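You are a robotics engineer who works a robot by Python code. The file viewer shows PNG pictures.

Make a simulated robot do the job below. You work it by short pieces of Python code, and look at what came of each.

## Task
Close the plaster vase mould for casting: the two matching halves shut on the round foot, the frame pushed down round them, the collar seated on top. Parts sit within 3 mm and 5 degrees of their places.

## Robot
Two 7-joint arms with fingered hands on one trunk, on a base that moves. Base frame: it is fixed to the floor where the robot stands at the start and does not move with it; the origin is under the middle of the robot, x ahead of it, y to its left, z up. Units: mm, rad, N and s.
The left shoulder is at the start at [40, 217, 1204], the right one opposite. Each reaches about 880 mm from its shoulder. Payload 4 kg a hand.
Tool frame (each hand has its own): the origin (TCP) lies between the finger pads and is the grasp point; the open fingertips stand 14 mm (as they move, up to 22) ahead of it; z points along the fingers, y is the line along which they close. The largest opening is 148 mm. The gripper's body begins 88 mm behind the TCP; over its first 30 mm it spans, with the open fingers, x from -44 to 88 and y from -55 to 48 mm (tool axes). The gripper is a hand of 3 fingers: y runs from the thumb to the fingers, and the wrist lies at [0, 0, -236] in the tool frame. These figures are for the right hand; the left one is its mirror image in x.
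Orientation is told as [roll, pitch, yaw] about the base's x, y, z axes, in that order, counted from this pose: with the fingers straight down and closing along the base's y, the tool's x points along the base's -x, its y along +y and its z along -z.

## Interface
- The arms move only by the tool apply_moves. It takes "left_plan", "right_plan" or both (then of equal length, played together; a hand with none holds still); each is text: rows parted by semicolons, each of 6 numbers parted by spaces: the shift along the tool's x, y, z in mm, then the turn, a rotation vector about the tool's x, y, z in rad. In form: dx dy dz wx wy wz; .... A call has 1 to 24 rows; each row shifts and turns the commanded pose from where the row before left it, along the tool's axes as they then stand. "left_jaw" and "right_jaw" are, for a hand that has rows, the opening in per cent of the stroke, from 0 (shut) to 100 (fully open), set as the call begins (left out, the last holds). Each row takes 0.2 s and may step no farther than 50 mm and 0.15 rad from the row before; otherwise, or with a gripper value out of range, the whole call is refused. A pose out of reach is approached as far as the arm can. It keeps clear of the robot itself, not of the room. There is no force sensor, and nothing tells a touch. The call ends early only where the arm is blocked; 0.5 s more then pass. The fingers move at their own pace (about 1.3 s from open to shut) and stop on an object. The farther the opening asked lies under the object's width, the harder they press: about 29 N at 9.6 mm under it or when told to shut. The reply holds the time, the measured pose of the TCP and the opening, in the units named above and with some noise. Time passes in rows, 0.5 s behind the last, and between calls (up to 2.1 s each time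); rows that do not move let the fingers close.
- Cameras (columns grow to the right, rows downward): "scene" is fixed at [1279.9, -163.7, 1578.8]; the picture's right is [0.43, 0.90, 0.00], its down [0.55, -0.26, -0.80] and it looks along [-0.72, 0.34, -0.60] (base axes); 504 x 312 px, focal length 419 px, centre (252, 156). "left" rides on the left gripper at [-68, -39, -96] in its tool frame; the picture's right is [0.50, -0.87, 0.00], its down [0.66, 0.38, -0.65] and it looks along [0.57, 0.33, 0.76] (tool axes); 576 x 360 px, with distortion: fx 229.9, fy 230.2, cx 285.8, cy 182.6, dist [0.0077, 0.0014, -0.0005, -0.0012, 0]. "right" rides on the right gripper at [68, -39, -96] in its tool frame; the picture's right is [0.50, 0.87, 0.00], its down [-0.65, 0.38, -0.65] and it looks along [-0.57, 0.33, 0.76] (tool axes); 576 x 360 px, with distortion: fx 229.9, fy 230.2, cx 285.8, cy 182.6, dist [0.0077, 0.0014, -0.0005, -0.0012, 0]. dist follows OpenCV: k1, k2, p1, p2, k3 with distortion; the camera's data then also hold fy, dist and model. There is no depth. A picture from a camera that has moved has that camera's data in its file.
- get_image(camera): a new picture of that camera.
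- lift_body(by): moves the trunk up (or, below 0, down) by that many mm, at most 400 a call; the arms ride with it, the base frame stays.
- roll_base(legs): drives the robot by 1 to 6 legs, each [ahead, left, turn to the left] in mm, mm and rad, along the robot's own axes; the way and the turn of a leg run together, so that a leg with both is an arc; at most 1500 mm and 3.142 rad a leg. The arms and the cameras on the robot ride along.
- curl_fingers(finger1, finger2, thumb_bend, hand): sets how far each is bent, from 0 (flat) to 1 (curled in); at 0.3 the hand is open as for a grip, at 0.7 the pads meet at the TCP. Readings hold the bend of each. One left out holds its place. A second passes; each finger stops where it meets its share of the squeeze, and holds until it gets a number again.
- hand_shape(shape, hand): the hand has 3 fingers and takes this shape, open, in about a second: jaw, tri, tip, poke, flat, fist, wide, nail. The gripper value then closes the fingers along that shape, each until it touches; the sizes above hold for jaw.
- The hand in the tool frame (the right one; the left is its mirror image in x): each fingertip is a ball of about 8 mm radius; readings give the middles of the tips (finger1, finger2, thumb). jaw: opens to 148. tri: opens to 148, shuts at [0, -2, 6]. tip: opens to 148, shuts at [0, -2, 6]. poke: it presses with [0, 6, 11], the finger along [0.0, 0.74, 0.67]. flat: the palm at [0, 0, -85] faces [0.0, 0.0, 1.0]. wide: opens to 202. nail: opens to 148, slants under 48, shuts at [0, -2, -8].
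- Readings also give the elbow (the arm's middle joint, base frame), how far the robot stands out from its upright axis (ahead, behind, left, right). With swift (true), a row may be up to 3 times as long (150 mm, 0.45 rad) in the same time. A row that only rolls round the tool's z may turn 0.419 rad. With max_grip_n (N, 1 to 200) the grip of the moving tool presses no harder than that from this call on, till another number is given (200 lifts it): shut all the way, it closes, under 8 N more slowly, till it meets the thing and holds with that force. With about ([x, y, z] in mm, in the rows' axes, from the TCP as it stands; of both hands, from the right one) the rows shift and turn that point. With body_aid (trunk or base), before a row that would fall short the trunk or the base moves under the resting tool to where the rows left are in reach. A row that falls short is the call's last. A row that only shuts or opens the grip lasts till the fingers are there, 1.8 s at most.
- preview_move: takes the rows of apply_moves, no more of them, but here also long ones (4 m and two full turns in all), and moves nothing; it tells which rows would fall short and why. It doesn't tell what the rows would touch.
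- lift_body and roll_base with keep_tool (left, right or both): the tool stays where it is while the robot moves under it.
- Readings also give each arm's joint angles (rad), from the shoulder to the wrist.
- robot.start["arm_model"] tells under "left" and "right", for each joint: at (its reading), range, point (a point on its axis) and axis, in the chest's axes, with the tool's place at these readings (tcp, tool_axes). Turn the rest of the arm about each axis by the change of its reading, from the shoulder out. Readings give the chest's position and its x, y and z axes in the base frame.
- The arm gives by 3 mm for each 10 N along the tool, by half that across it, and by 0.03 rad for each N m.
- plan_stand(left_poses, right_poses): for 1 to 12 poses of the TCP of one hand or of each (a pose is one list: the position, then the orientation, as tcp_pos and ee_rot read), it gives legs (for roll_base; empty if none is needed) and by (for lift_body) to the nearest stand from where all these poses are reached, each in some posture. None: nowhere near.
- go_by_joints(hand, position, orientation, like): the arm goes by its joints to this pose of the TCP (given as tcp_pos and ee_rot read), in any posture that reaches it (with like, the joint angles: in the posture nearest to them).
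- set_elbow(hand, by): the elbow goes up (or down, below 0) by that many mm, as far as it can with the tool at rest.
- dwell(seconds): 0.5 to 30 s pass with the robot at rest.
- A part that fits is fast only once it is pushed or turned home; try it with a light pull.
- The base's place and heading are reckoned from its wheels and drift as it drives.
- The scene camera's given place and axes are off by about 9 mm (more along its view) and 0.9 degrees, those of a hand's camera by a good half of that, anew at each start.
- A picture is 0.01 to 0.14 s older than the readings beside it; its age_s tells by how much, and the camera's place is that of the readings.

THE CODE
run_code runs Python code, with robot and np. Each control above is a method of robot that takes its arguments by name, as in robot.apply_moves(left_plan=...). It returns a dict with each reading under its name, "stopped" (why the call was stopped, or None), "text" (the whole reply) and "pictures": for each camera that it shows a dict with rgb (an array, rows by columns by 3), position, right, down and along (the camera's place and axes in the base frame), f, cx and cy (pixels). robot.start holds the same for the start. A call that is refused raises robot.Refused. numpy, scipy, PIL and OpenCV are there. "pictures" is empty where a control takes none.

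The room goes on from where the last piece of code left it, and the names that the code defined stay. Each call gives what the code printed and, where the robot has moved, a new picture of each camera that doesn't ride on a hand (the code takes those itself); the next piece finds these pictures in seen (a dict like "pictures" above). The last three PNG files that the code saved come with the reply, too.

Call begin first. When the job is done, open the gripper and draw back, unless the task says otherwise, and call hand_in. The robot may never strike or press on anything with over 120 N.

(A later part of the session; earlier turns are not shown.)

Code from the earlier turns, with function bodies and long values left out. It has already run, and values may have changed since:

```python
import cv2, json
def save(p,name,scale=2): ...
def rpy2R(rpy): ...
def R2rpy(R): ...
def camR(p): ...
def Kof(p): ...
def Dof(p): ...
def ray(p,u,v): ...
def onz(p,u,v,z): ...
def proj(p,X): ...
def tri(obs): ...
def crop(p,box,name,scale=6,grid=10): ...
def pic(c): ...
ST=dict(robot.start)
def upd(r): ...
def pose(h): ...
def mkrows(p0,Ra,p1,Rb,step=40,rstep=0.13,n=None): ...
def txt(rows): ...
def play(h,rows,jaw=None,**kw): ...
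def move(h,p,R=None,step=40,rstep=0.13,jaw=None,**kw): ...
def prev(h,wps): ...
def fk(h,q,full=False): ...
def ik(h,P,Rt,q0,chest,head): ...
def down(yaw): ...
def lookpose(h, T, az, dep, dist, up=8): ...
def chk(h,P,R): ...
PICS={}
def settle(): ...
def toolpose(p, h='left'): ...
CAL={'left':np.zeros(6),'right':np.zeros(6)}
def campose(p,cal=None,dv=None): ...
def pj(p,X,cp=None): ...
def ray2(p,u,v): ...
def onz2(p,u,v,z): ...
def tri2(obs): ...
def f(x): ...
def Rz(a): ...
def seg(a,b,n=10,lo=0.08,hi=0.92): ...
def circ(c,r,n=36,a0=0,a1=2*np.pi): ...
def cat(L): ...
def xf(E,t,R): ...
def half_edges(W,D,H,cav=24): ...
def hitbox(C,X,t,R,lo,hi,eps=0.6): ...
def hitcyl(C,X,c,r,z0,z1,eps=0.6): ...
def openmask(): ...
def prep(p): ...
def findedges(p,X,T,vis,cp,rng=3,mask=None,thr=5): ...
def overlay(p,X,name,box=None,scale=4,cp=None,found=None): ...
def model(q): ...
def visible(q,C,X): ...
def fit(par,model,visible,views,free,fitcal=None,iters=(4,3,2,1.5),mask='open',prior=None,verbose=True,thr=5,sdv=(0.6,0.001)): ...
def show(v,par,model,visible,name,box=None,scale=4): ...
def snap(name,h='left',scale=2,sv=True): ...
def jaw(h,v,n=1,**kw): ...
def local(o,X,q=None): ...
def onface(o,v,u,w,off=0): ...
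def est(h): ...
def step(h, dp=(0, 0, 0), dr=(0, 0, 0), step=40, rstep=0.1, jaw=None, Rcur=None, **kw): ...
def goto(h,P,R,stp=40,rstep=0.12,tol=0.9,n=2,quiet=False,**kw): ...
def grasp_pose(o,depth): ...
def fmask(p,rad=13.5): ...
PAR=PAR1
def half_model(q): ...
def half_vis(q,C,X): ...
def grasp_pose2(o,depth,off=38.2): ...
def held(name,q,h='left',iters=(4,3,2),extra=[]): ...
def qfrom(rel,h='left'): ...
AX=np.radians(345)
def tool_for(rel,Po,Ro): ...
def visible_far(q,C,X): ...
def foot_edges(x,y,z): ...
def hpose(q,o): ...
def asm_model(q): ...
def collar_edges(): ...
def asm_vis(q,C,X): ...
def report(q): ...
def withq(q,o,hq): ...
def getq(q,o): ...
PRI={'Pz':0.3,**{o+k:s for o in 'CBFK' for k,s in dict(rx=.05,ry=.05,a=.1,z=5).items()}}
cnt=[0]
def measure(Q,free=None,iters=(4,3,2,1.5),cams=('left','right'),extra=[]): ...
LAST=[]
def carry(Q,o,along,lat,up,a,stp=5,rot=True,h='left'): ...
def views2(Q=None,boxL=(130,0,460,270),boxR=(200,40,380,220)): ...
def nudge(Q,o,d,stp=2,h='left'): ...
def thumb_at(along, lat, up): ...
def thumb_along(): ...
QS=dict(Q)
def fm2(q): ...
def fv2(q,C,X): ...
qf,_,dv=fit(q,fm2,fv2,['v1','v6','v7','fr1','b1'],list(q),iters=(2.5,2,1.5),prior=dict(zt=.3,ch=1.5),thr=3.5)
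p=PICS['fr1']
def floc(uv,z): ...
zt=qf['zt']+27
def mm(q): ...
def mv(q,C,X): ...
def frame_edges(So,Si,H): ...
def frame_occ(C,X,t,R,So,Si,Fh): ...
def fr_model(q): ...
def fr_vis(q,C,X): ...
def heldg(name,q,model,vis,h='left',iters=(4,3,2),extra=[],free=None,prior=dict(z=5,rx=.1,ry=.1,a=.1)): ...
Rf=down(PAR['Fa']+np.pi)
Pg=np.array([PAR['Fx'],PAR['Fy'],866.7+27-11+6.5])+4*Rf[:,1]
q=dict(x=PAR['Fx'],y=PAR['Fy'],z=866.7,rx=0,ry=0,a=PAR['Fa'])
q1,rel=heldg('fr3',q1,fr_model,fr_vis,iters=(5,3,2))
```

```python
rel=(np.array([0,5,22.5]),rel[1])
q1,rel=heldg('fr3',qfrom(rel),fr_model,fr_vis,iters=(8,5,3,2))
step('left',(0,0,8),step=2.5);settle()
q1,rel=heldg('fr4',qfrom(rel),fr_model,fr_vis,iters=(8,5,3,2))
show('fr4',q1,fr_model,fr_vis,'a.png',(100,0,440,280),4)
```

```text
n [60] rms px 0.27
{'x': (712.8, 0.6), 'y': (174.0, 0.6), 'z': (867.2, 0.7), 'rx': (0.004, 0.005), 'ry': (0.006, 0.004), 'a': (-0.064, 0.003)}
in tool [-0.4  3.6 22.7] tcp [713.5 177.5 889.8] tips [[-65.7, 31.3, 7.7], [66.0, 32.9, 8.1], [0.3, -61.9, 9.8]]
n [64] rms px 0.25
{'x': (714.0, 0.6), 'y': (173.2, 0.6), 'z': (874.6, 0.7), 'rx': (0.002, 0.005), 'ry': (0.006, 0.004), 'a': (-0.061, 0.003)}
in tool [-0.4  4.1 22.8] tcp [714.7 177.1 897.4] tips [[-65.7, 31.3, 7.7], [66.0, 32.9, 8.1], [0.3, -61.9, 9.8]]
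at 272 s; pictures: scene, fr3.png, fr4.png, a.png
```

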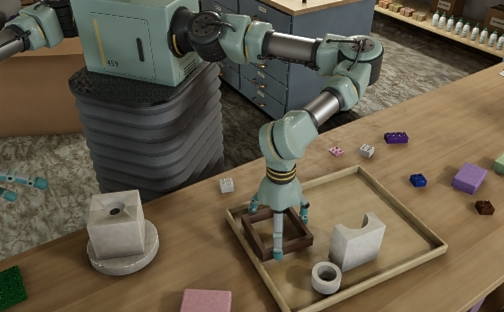

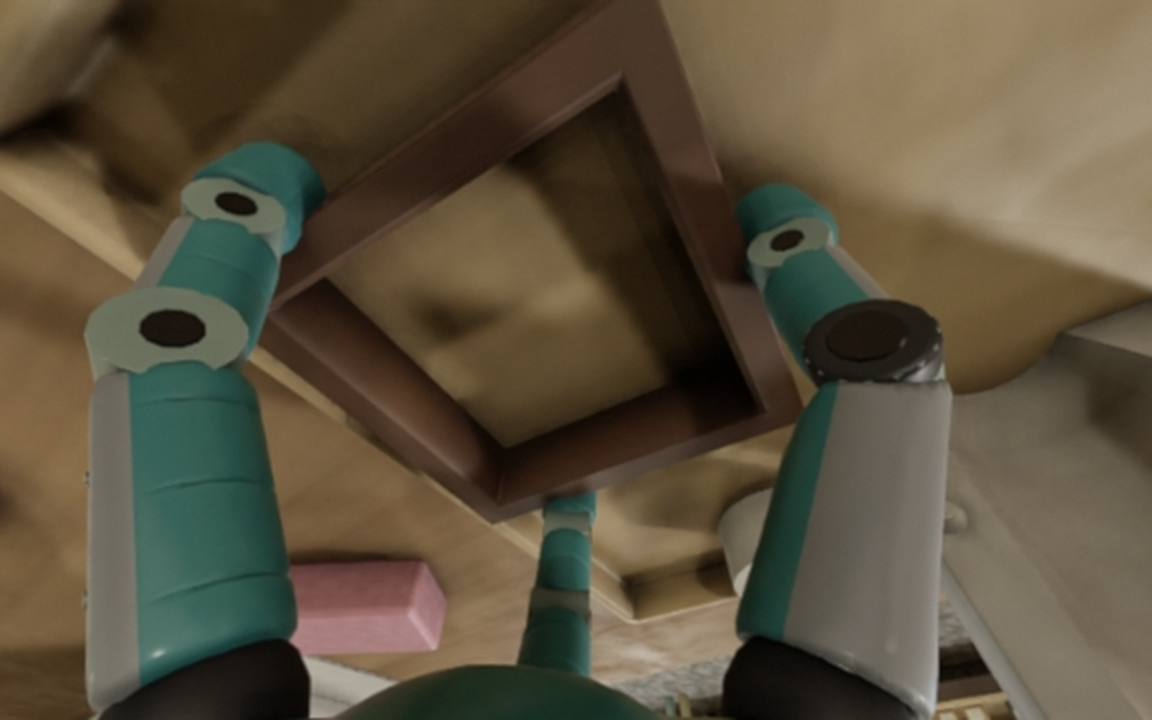

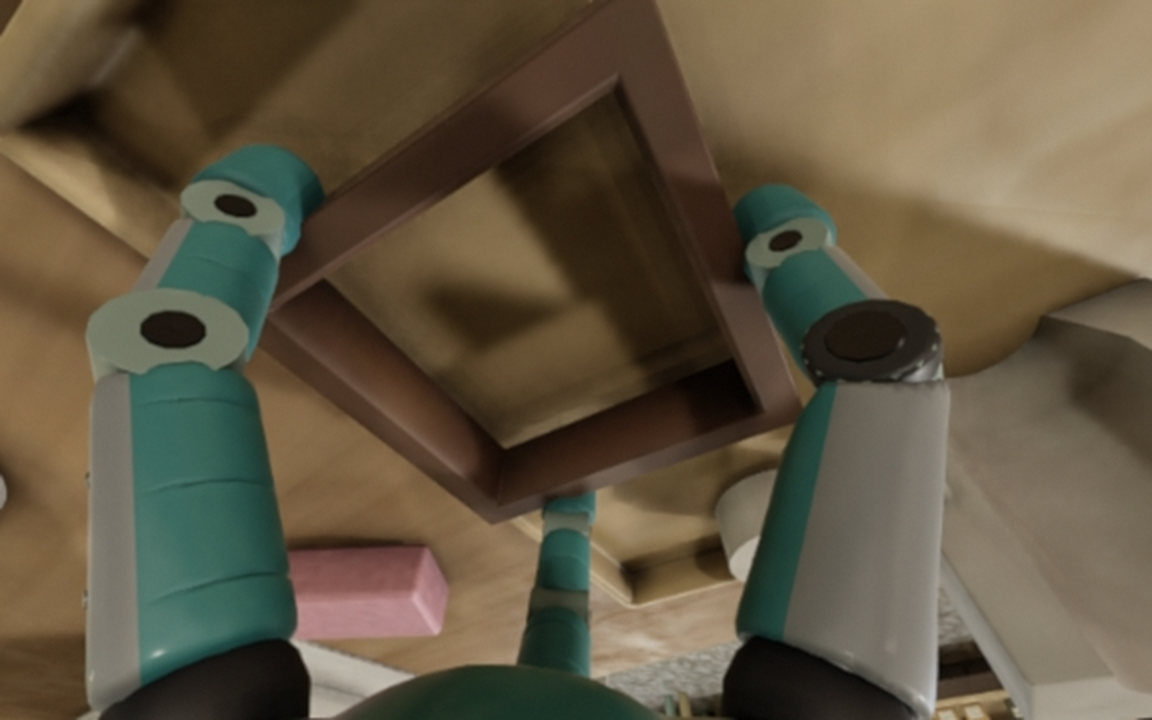

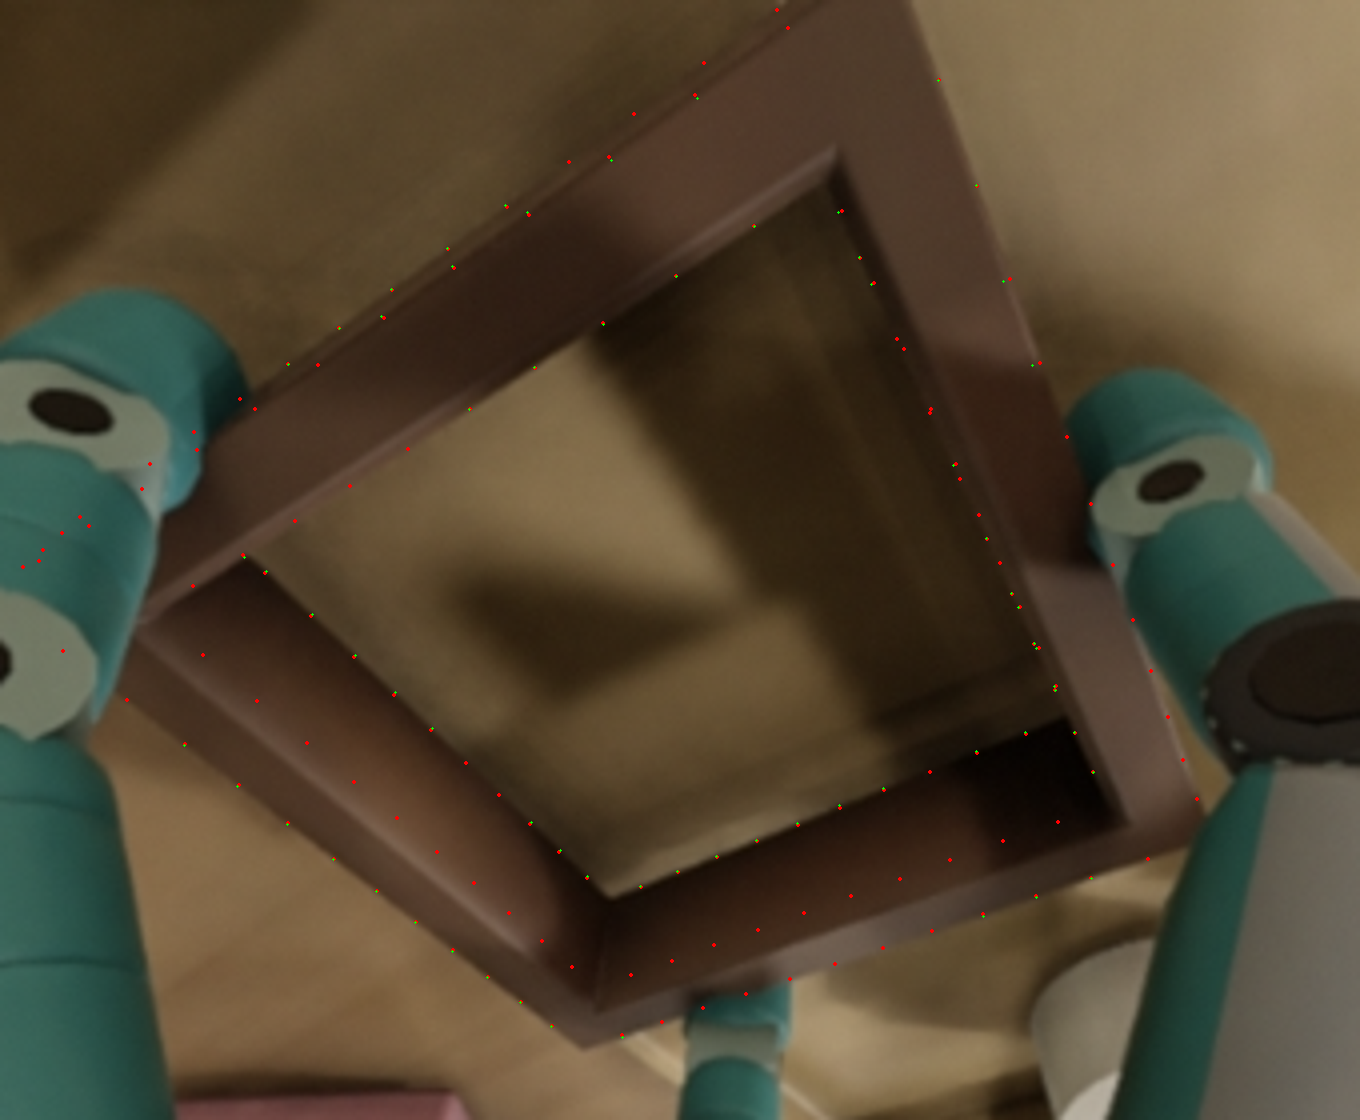

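```python
REL=rel
MA=1.301;MCX=np.array([590.8,-145.5]);MT=986.3
aF=MA-np.pi/2     # frame yaw: tool yaw = aF+pi
step('left',(0,0,130),step=20)
P,R=tool_for(REL,np.r_[MCX,MT+22],Rz(aF));print(P,R2rpy(R))
move('left',(660,20,1045),R,step=25,rstep=0.08)
goto('left',P,R,stp=20,n=1)
Q=dict(QS)
# tie both halves to the measured block
def setblock(Q,x,y,z,a):
    Q.update(Cx=x,Cy=y,Cz=z,Crx=0,Cry=0,Ca=a-np.pi,Bx=x,By=y,Bz=z,Brx=0,Bry=0,Ba=a);return Q
PAR['W']=95.1;PAR['D']=47.45
def blk_model(q):
    w=PAR['W']/2;H=PAR['H'];L=[];c=[(-w,-w),(w,-w),(w,w),(-w,w)]
    for i in range(4):
        L+=[seg((*c[i],H),(*c[(i+1)%4],H),14),seg((*c[i],0),(*c[(i+1)%4],0),10),seg((*c[i],0),(*c[i],H),12)]
    L=[xf(cat(L),*hpose(q,'M')),foot_edges(q['Px'],q['Py'],q['Pz'])]
    if 'Fx' in q:L.append(xf(frame_edges(PAR['So'],PAR['Si'],PAR['Fh']),*hpose(q,'F')))
    if 'Kx' in q:L.append(xf(collar_edges(),*hpose(q,'K')))
    return cat(L)
def blk_vis(q,C,X):
    w=PAR['W']/2
    occ=hitcyl(C,X,(q['Px'],q['Py']),PAR['Pr'],862,q['Pz'],0.3)|hitbox(C,X,*hpose(q,'M'),(-w,-w,0),(w,w,PAR['H']),0.3)
    occ|=(np.hypot(X[:,0]-q['Px'],X[:,1]-q['Py'])<26)&(X[:,2]<900)
    if 'Fx' in q:occ|=frame_occ(C,X,*hpose(q,'F'),PAR['So'],PAR['Si'],PAR['Fh'])
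    if 'Kx' in q:
        t,R=hpose(q,'K');occ|=hitcyl((C-t)@R,(X-t)@R,(0,0),PAR['Kr'],0,PAR['Kl'],0.3)
    return ~occ
PRI.update(Mz=0.5,Ma=0.05)
def rep2(q):
    t0,R0_=hpose(q,'M');print('foot',np.round([q['Px'],q['Py'],q['Pz']],1),'block',t0.round(1),'a %.3f'%q['Ma'],'block-foot',((t0-[q['Px'],q['Py'],q['Pz']])@Rz(AX)).round(1))
    for o in 'FK':
        if o+'x' in q:
            t,R=hpose(q,o);print(' ',o,'vs block along/lat/up',((t-t0)@Rz(AX)).round(1),'yaw deg %.2f'%np.degrees((q[o+'a']-q['Ma']+np.pi/4)%(np.pi/2)-np.pi/4),'tilt',np.degrees(np.array([q.get(o+'rx',0),q.get(o+'ry',0),0])@Rz(AX))[:2].round(2))
def meas2(Q,free=None,iters=(4,3,2,1.5),cams=('left','right'),extra=[]):
    vs=[]
    for h in cams:
        cnt[0]+=1;n='%s%d'%(h[0],cnt[0]+100);p=snap(n,h,sv=False);p['mask']=fmask(p);vs.append(n)
    Q,_,dv=fit(Q,blk_model,blk_vis,vs+extra,free or [k for k in Q if k!='Ka'],iters=iters,prior=PRI,verbose=False,thr=4);rep2(Q)
    LAST[:]=vs;return Q
def views3(Q=None,boxL=(100,0,450,290),boxR=(190,40,370,250)):
    for n,box,fn,sc in zip(LAST,(boxL,boxR),('a.png','b.png'),(4,5)):
        if Q is None:crop(PICS[n],box,fn,sc,0)
        else:show(n,Q,blk_model,blk_vis,fn,box,sc)
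Q=withq(dict(Px=590.4,Py=-144.9,Pz=885.4,Mx=590.8,My=-145.5,Mz=887.3,Ma=MA),'F',qfrom(REL))
Q=meas2(Q);views3(Q)
```

```text
[ 592.176 -141.752 1031.083] [-0.007  0.003  2.873]
left at [ 659.8   21.  1046.1] rpy [-0.001, 0.004, 2.878] err [-0.2  1.   1.1] rot err 0.008 w 135.0
left at [ 592.  -141.5 1031. ] err [-0.2  0.3 -0.1] rot err [ 0.003 -0.001 -0.003] elbow [ 689.  110. 1193.] q [1.484, 0.67, -1.243, 1.934, -2.431, 2.368, 2.475]
foot [ 590.1 -144.1  885.3] block [ 589.6 -147.5  887.8] a 1.299 block-foot [ 0.4 -3.4  2.5]
  F vs block along/lat/up [  1.    0.4 119.4] yaw deg 0.04 tilt [-0.21 -0.17]
at 280 s; pictures: scene, a.png, b.png
```

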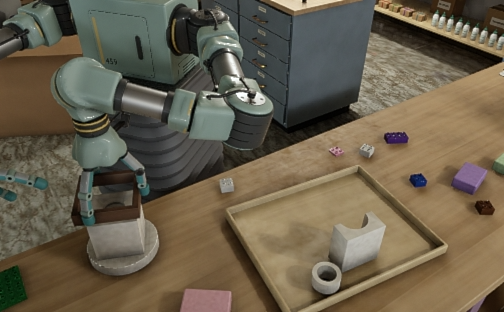

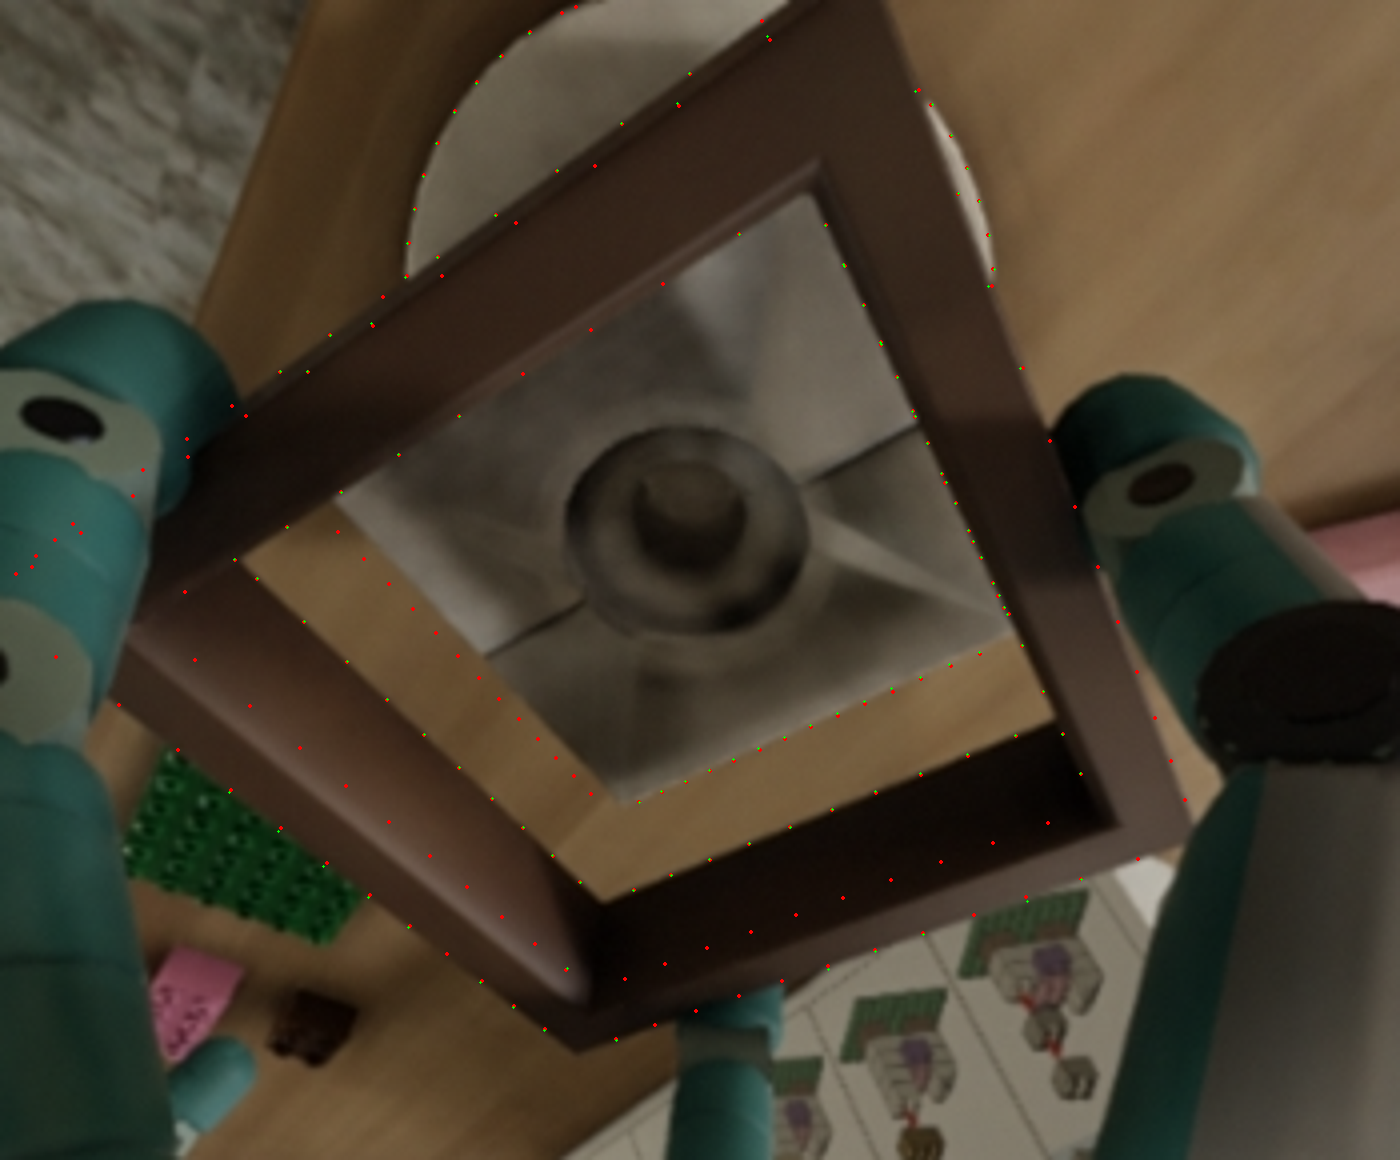

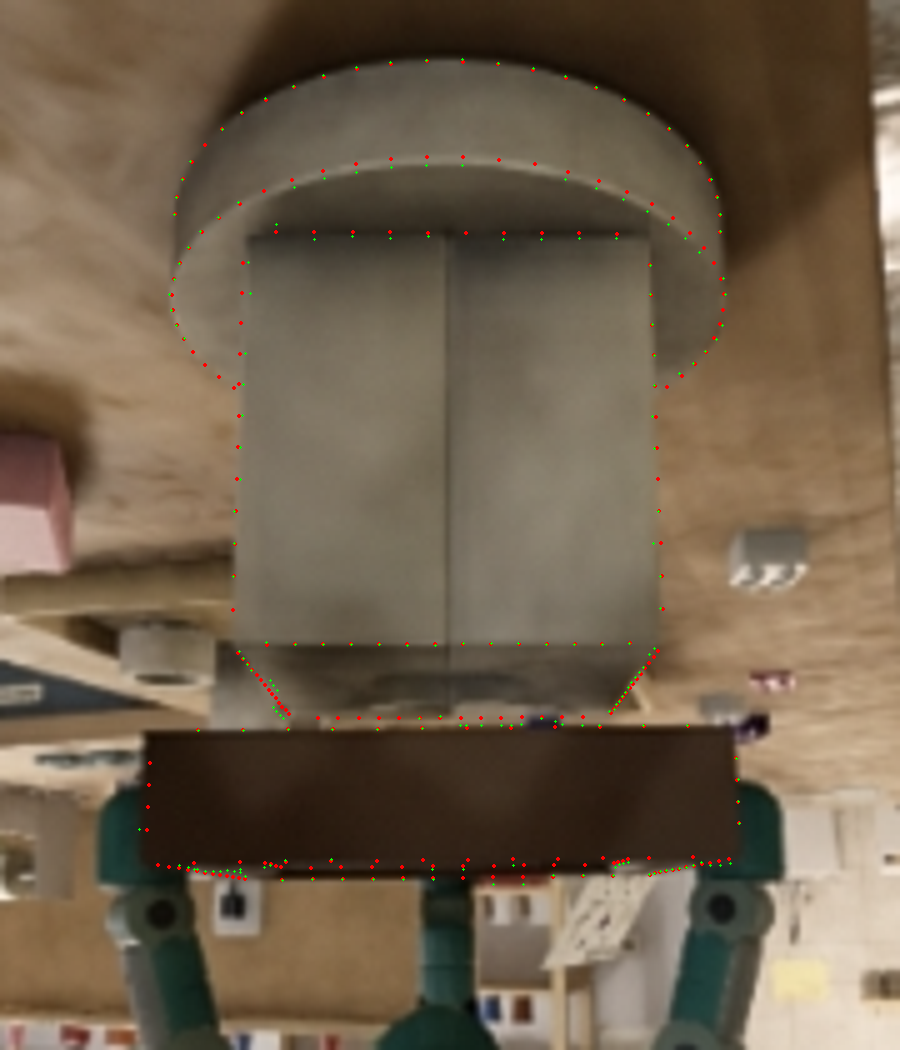

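```python
_blk0=blk_model
def blk_model(q):
    E=_blk0(q);H=PAR['H']
    X=xf(cat([circ((0,0,H),22.6,24),seg((-47,0,H),(-25,0,H),1),seg((47,0,H),(25,0,H),1)]),*hpose(q,'M'))
    return cat([E,X]) if 'Kx' not in q else E
Q0=dict(Px=590.4,Py=-144.9,Pz=885.4,Mx=590.8,My=-145.5,Mz=887.3,Ma=MA)
qq,_,_=fit(Q0,blk_model,blk_vis,['s0','s1','s2'],list(Q0),iters=(2,1.5),prior=PRI);rep2(qq)
Q0=qq
_,calr,dv=fit(Q0,blk_model,blk_vis,['s3'],[],'right',iters=(2,1.5),sdv=(.3,.0005));print(CAL['right'])
show('s3',Q0,blk_model,blk_vis,'b.png',(190,40,370,220),5)
Q=withq(Q0,'F',qfrom(REL))
FF=['Fx','Fy','Fz','Frx','Fry','Fa']
qq,_,dv=fit(Q,blk_model,blk_vis,[LAST[0]],FF,iters=(4,3,2,1.5),prior=PRI,thr=3.5);rep2(qq);print(dv)
show(LAST[0],qq,blk_model,blk_vis,'a.png',(100,0,450,290),4)
```

```text
n [122, 138, 157] rms px 0.33
{'Px': (590.3, 0.4), 'Py': (-144.8, 0.4), 'Pz': (885.5, 0.3), 'Mx': (590.6, 0.4), 'My': (-145.5, 0.4), 'Mz': (887.5, 0.3), 'Ma': (1.301, 0.002)}
foot [ 590.3 -144.8  885.5] block [ 590.6 -145.5  887.5] a 1.301 block-foot [ 0.5 -0.5  2. ]
n [151] rms px 0.37
{}
cal [-1.1936, 6.3776, 3.2064, -0.0027, 0.015, 0.0018] sd [1.069, 1.2655, 0.574, 0.0032, 0.0045, 0.003]
[-3.15   6.429  2.497  0.004  0.016  0.007]
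n [119] rms px 0.35
{'Fx': (591.2, 0.2), 'Fy': (-145.2, 0.2), 'Fz': (1008.6, 0.4), 'Frx': (-0.006, 0.004), 'Fry': (-0.003, 0.003), 'Fa': (-0.271, 0.002)}
foot [ 590.3 -144.8  885.5] block [ 590.6 -145.5  887.5] a 1.301 block-foot [ 0.5 -0.5  2. ]
  F vs block along/lat/up [  0.5   0.4 121.1] yaw deg -0.07 tilt [-0.29 -0.23]
[[ 0.965  1.711  0.655  0.     0.    -0.   ]]
at 280 s; pictures: b.png, a.png
```

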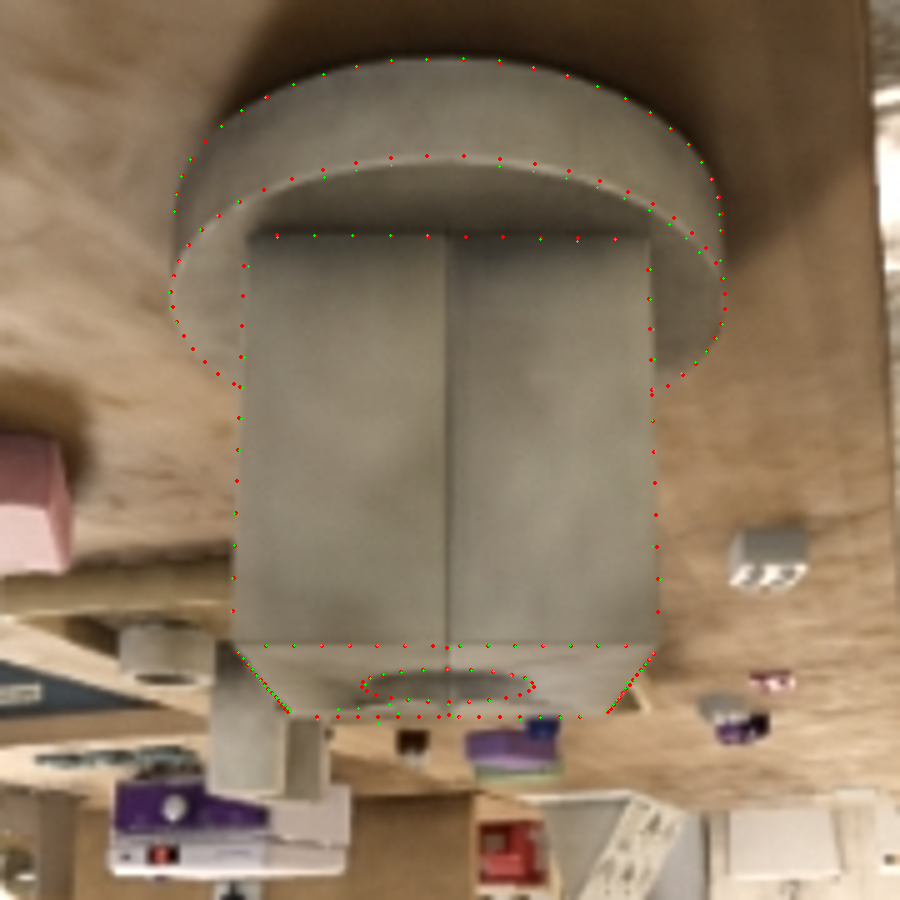

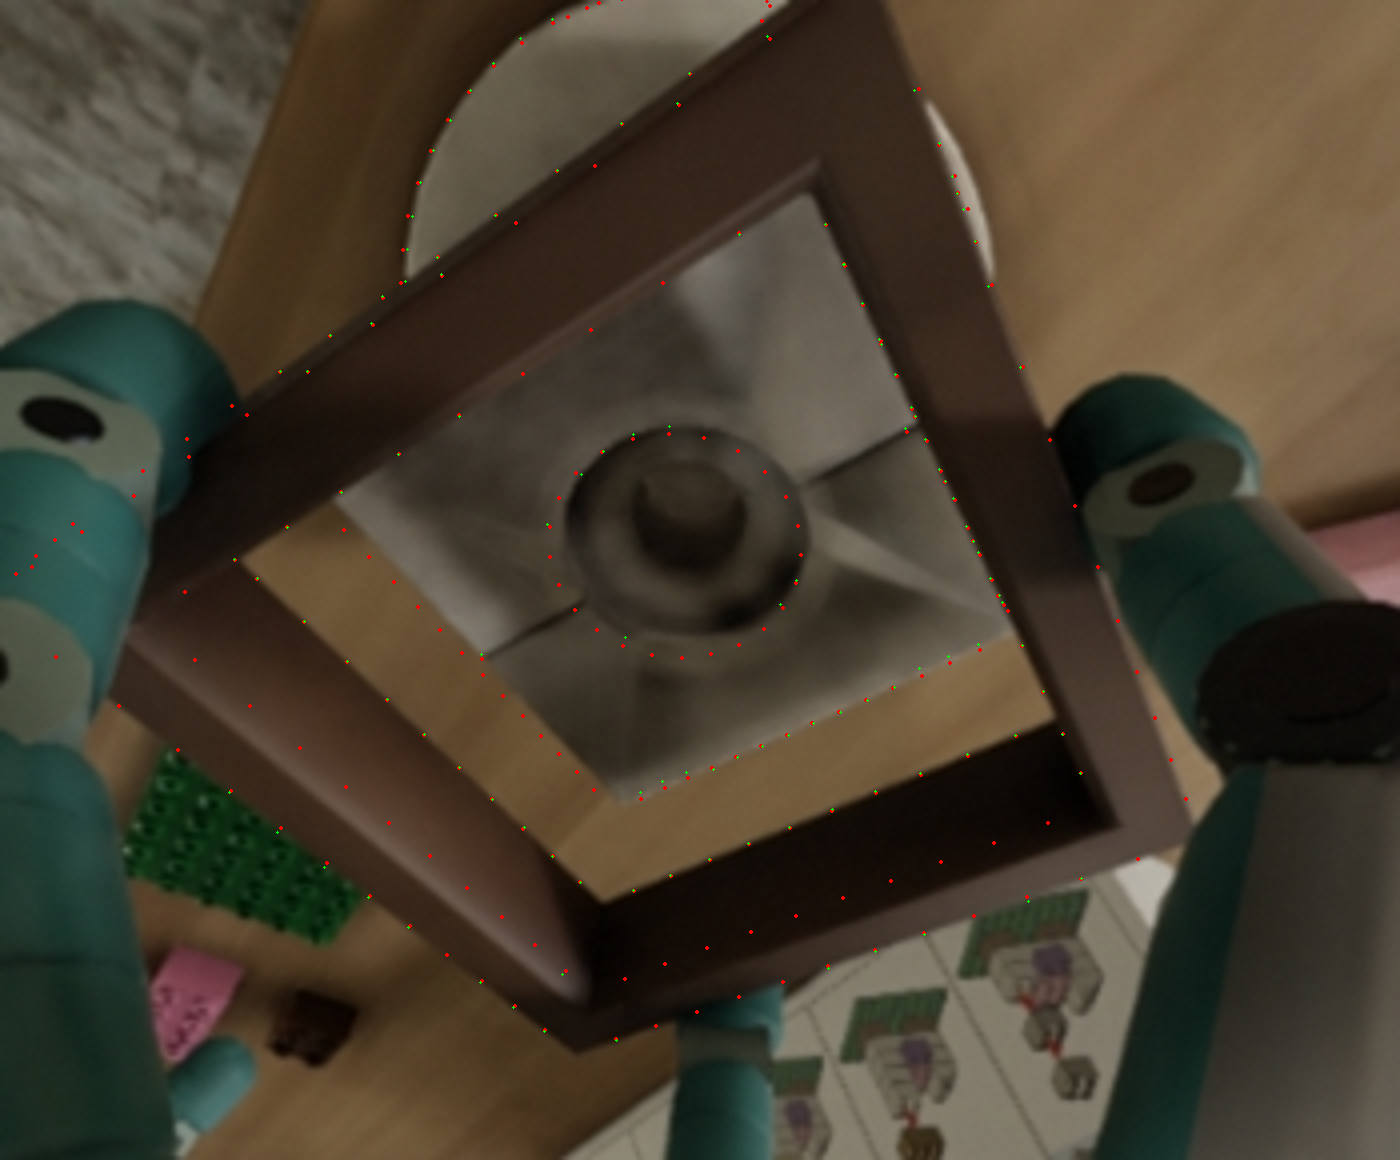

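```python
def blk_parts(q):
    w=PAR['W']/2;H=PAR['H'];L=[];c=[(-w,-w),(w,-w),(w,w),(-w,w)]
    for i in range(4):
        L+=[seg((*c[i],H),(*c[(i+1)%4],H),18),seg((*c[i],0),(*c[(i+1)%4],0),10),seg((*c[i],0),(*c[i],H),12)]
    if 'Kx' not in q and USESEAT:L.append(circ((0,0,H),SEATR,24))
    D={'M':xf(cat(L),*hpose(q,'M')),'P':cat([circ((q['Px'],q['Py'],q['Pz']),PAR['Pr'],60),circ((q['Px'],q['Py'],q['Pz']-23),PAR['Pr'],60)])}
    if 'Fx' in q:D['F']=xf(frame_edges(PAR['So'],PAR['Si'],PAR['Fh']),*hpose(q,'F'))
    if 'Kx' in q:D['K']=xf(collar_edges(),*hpose(q,'K'))
    return D
USESEAT=False;SEATR=21
def blk_model(q): return cat(list(blk_parts(q).values()))
def blk_vis(q,C,X):
    D=blk_parts(q);lab=np.concatenate([[k]*len(v[0]) for k,v in D.items()]);w=PAR['W']/2
    def occ_at(C,X):
        o={'P':hitcyl(C,X,(q['Px'],q['Py']),PAR['Pr'],862,q['Pz'],0.3),'M':hitbox(C,X,*hpose(q,'M'),(-w,-w,0),(w,w,PAR['H']),0.3)}
        if 'Fx' in q:o['F']=frame_occ(C,X,*hpose(q,'F'),PAR['So'],PAR['Si'],PAR['Fh'])
        if 'Kx' in q:
            t,R=hpose(q,'K');o['K']=hitcyl((C-t)@R,(X-t)@R,(0,0),PAR['Kr'],0,PAR['Kl'],0.3)
        return o
    occ=np.any(list(occ_at(C,X).values()),0)
    d=X-C;dist=np.linalg.norm(d,axis=1)[:,None];d/=dist;u=np.cross(d,[0,0,1.]);u/=np.linalg.norm(u,axis=1)[:,None];v=np.cross(d,u)
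    for s in (u,-u,v,-v):
        o=occ_at(C,X+s*dist*0.016-d*8)
        for k in o:
            if k!='P':occ|=o[k]&(lab!=k)
    return ~occ
for it in ((6,4,3,2,1.5),):
    qq,_,dv=fit(Q,blk_model,blk_vis,[LAST[0]],FF,iters=it,prior=PRI,thr=3.5,sdv=(2,.002));rep2(qq);print(dv)
    qq,_,dv=fit(Q,blk_model,blk_vis,LAST,FF,iters=it,prior=PRI,thr=3.5,sdv=(2,.002));rep2(qq);print(dv)
views3(qq)
```

```text
n [114] rms px 0.24
{'Fx': (590.8, 0.3), 'Fy': (-148.4, 0.3), 'Fz': (1007.9, 0.4), 'Frx': (-0.005, 0.004), 'Fry': (-0.003, 0.004), 'Fa': (-0.271, 0.003)}
foot [ 590.3 -144.8  885.5] block [ 590.6 -145.5  887.5] a 1.301 block-foot [ 0.5 -0.5  2. ]
  F vs block along/lat/up [  0.9  -2.7 120.5] yaw deg -0.05 tilt [-0.25 -0.26]
[[ 0.532 -1.474 -0.002  0.001 -0.001  0.   ]]
n [114, 194] rms px 0.30
{'Fx': (590.8, 0.2), 'Fy': (-148.6, 0.2), 'Fz': (1007.5, 0.2), 'Frx': (-0.005, 0.003), 'Fry': (-0.003, 0.002), 'Fa': (-0.27, 0.003)}
foot [ 590.3 -144.8  885.5] block [ 590.6 -145.5  887.5] a 1.301 block-foot [ 0.5 -0.5  2. ]
  F vs block along/lat/up [  1.  -3. 120.] yaw deg -0.03 tilt [-0.22 -0.22]
[[ 0.533 -1.743 -0.371  0.001 -0.001  0.   ]
 [-0.176 -0.052  0.582 -0.    -0.     0.   ]]
at 280 s; pictures: a.png, b.png
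```

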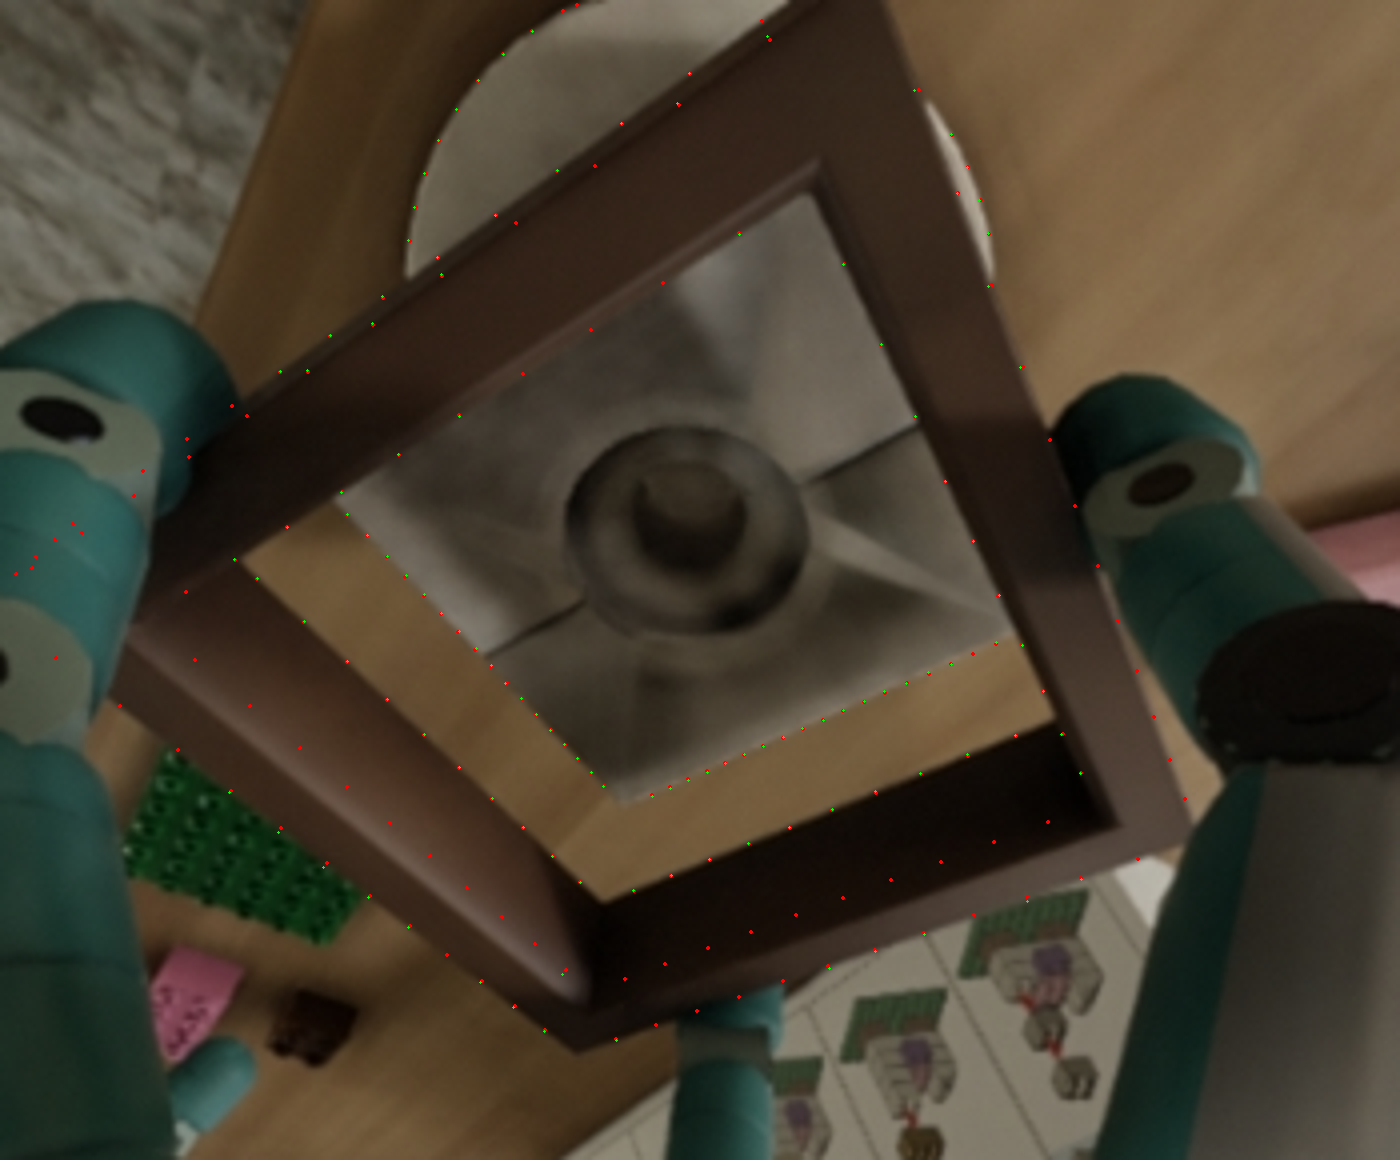

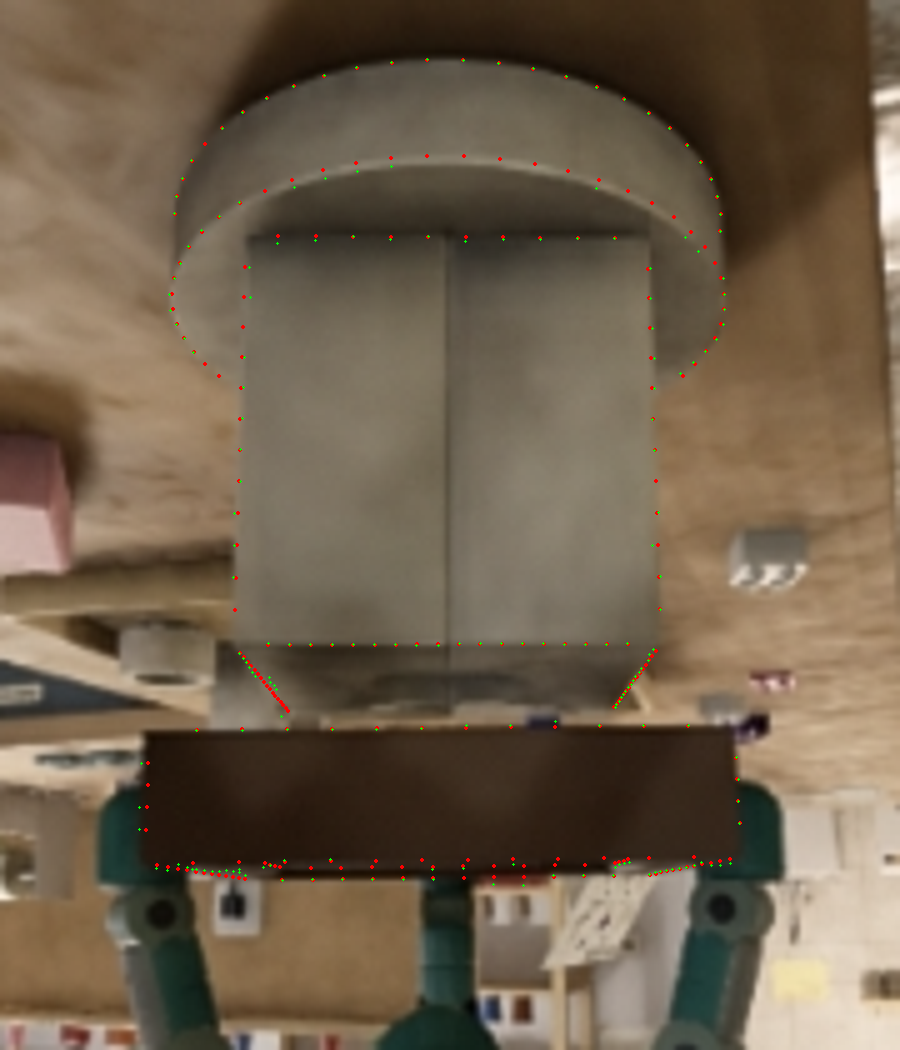

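```python
def meas2(Q,free=None,iters=(4,3,2,1.5),cams=('left','right'),extra=[]):
    vs=[]
    for h in cams:
        cnt[0]+=1;n='%s%d'%(h[0],cnt[0]+100);p=snap(n,h,sv=False);p['mask']=fmask(p);vs.append(n)
    Q,_,dv=fit(Q,blk_model,blk_vis,vs+extra,free or [k for k in Q if k!='Ka'],iters=iters,prior=PRI,verbose=False,thr=3.5,sdv=(1.5,.002));rep2(Q);print('  dv',dv[:,:3].round(1).tolist())
    LAST[:]=vs;return Q
Q=qq
Q=nudge(Q,'F',(-1.1,2.8,-16),stp=5);Q=meas2(Q,FF);views3()
```

```text
foot [ 590.3 -144.8  885.5] block [ 590.6 -145.5  887.5] a 1.301 block-foot [ 0.5 -0.5  2. ]
  F vs block along/lat/up [  0.3  -0.3 104.2] yaw deg -0.01 tilt [-0.61 -0.43]
  dv [[0.2, -1.7, 1.0], [-0.1, 0.2, 0.3]]
at 282 s; pictures: scene, a.png, b.png
```

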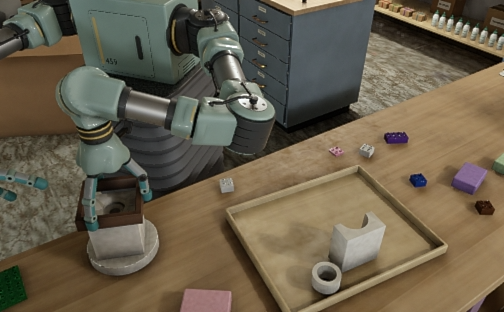

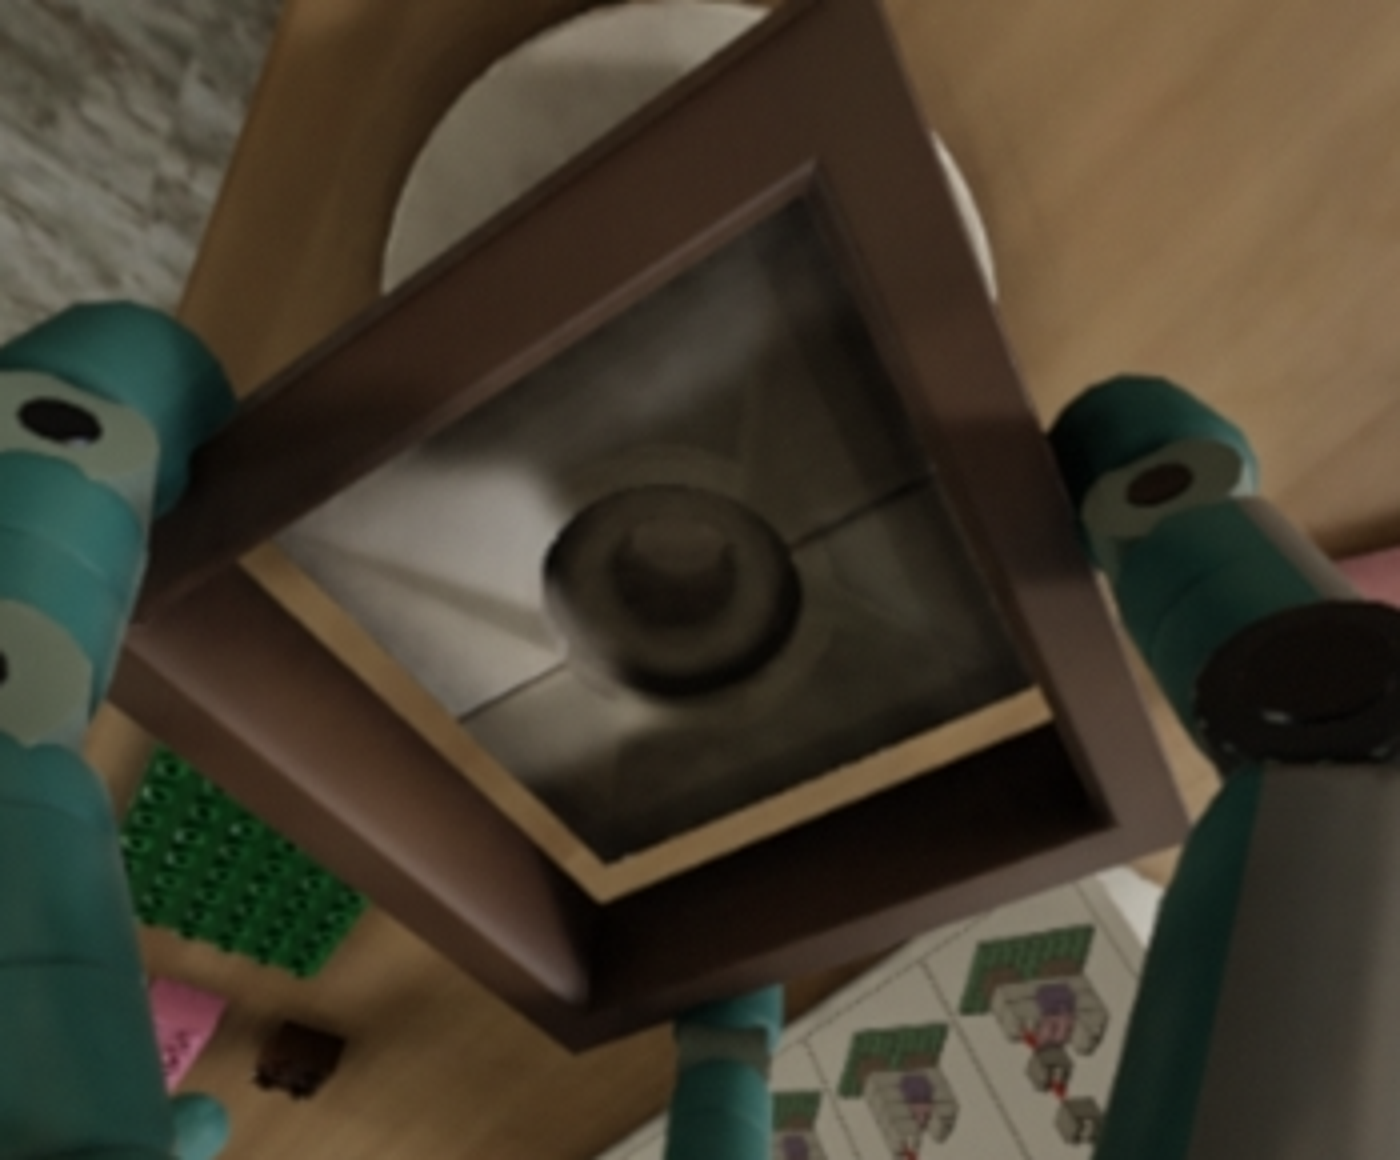

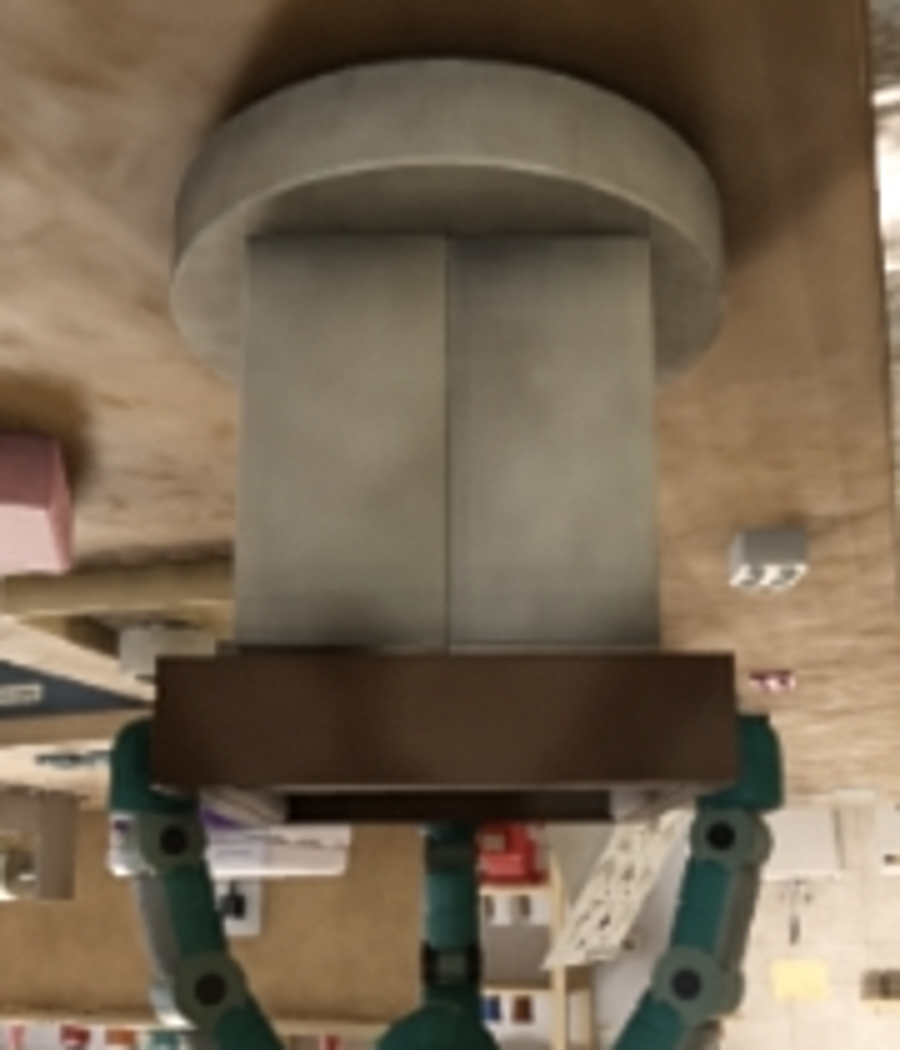

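```python
step('left',(0,0,0),dr=Rz(AX)@np.radians([0.4,0.35,0]));Q['Frx']=0;Q['Fry']=0
Q=nudge(Q,'F',(-0.2,0.2,-6),stp=2);Q=meas2(Q,FF)
Q=nudge(Q,'F',(0,0,-6),stp=2);Q=meas2(Q,FF);print(ST['left_fingertips'],est('left')[0])
views3()
```

```text
foot [ 590.3 -144.8  885.5] block [ 590.6 -145.5  887.5] a 1.301 block-foot [ 0.5 -0.5  2. ]
  F vs block along/lat/up [-0.1  0.2 95.3] yaw deg -0.01 tilt [-0.48 -0.32]
  dv [[0.0, -0.9, -2.2], [0.3, 2.4, -1.7]]
foot [ 590.3 -144.8  885.5] block [ 590.6 -145.5  887.5] a 1.301 block-foot [ 0.5 -0.5  2. ]
  F vs block along/lat/up [-0.8 -0.5 90.9] yaw deg 0.05 tilt [-0.74 -0.15]
  dv [[1.1, -0.9, 0.5], [-0.0, 0.4, 0.3]]
[[-65.8, 34.4, 7.9], [65.8, 34.7, 8.5], [0.2, -61.1, 9.9]] [ 591.025 -137.879 1001.35 ]
at 287 s; pictures: scene, a.png, b.png
```

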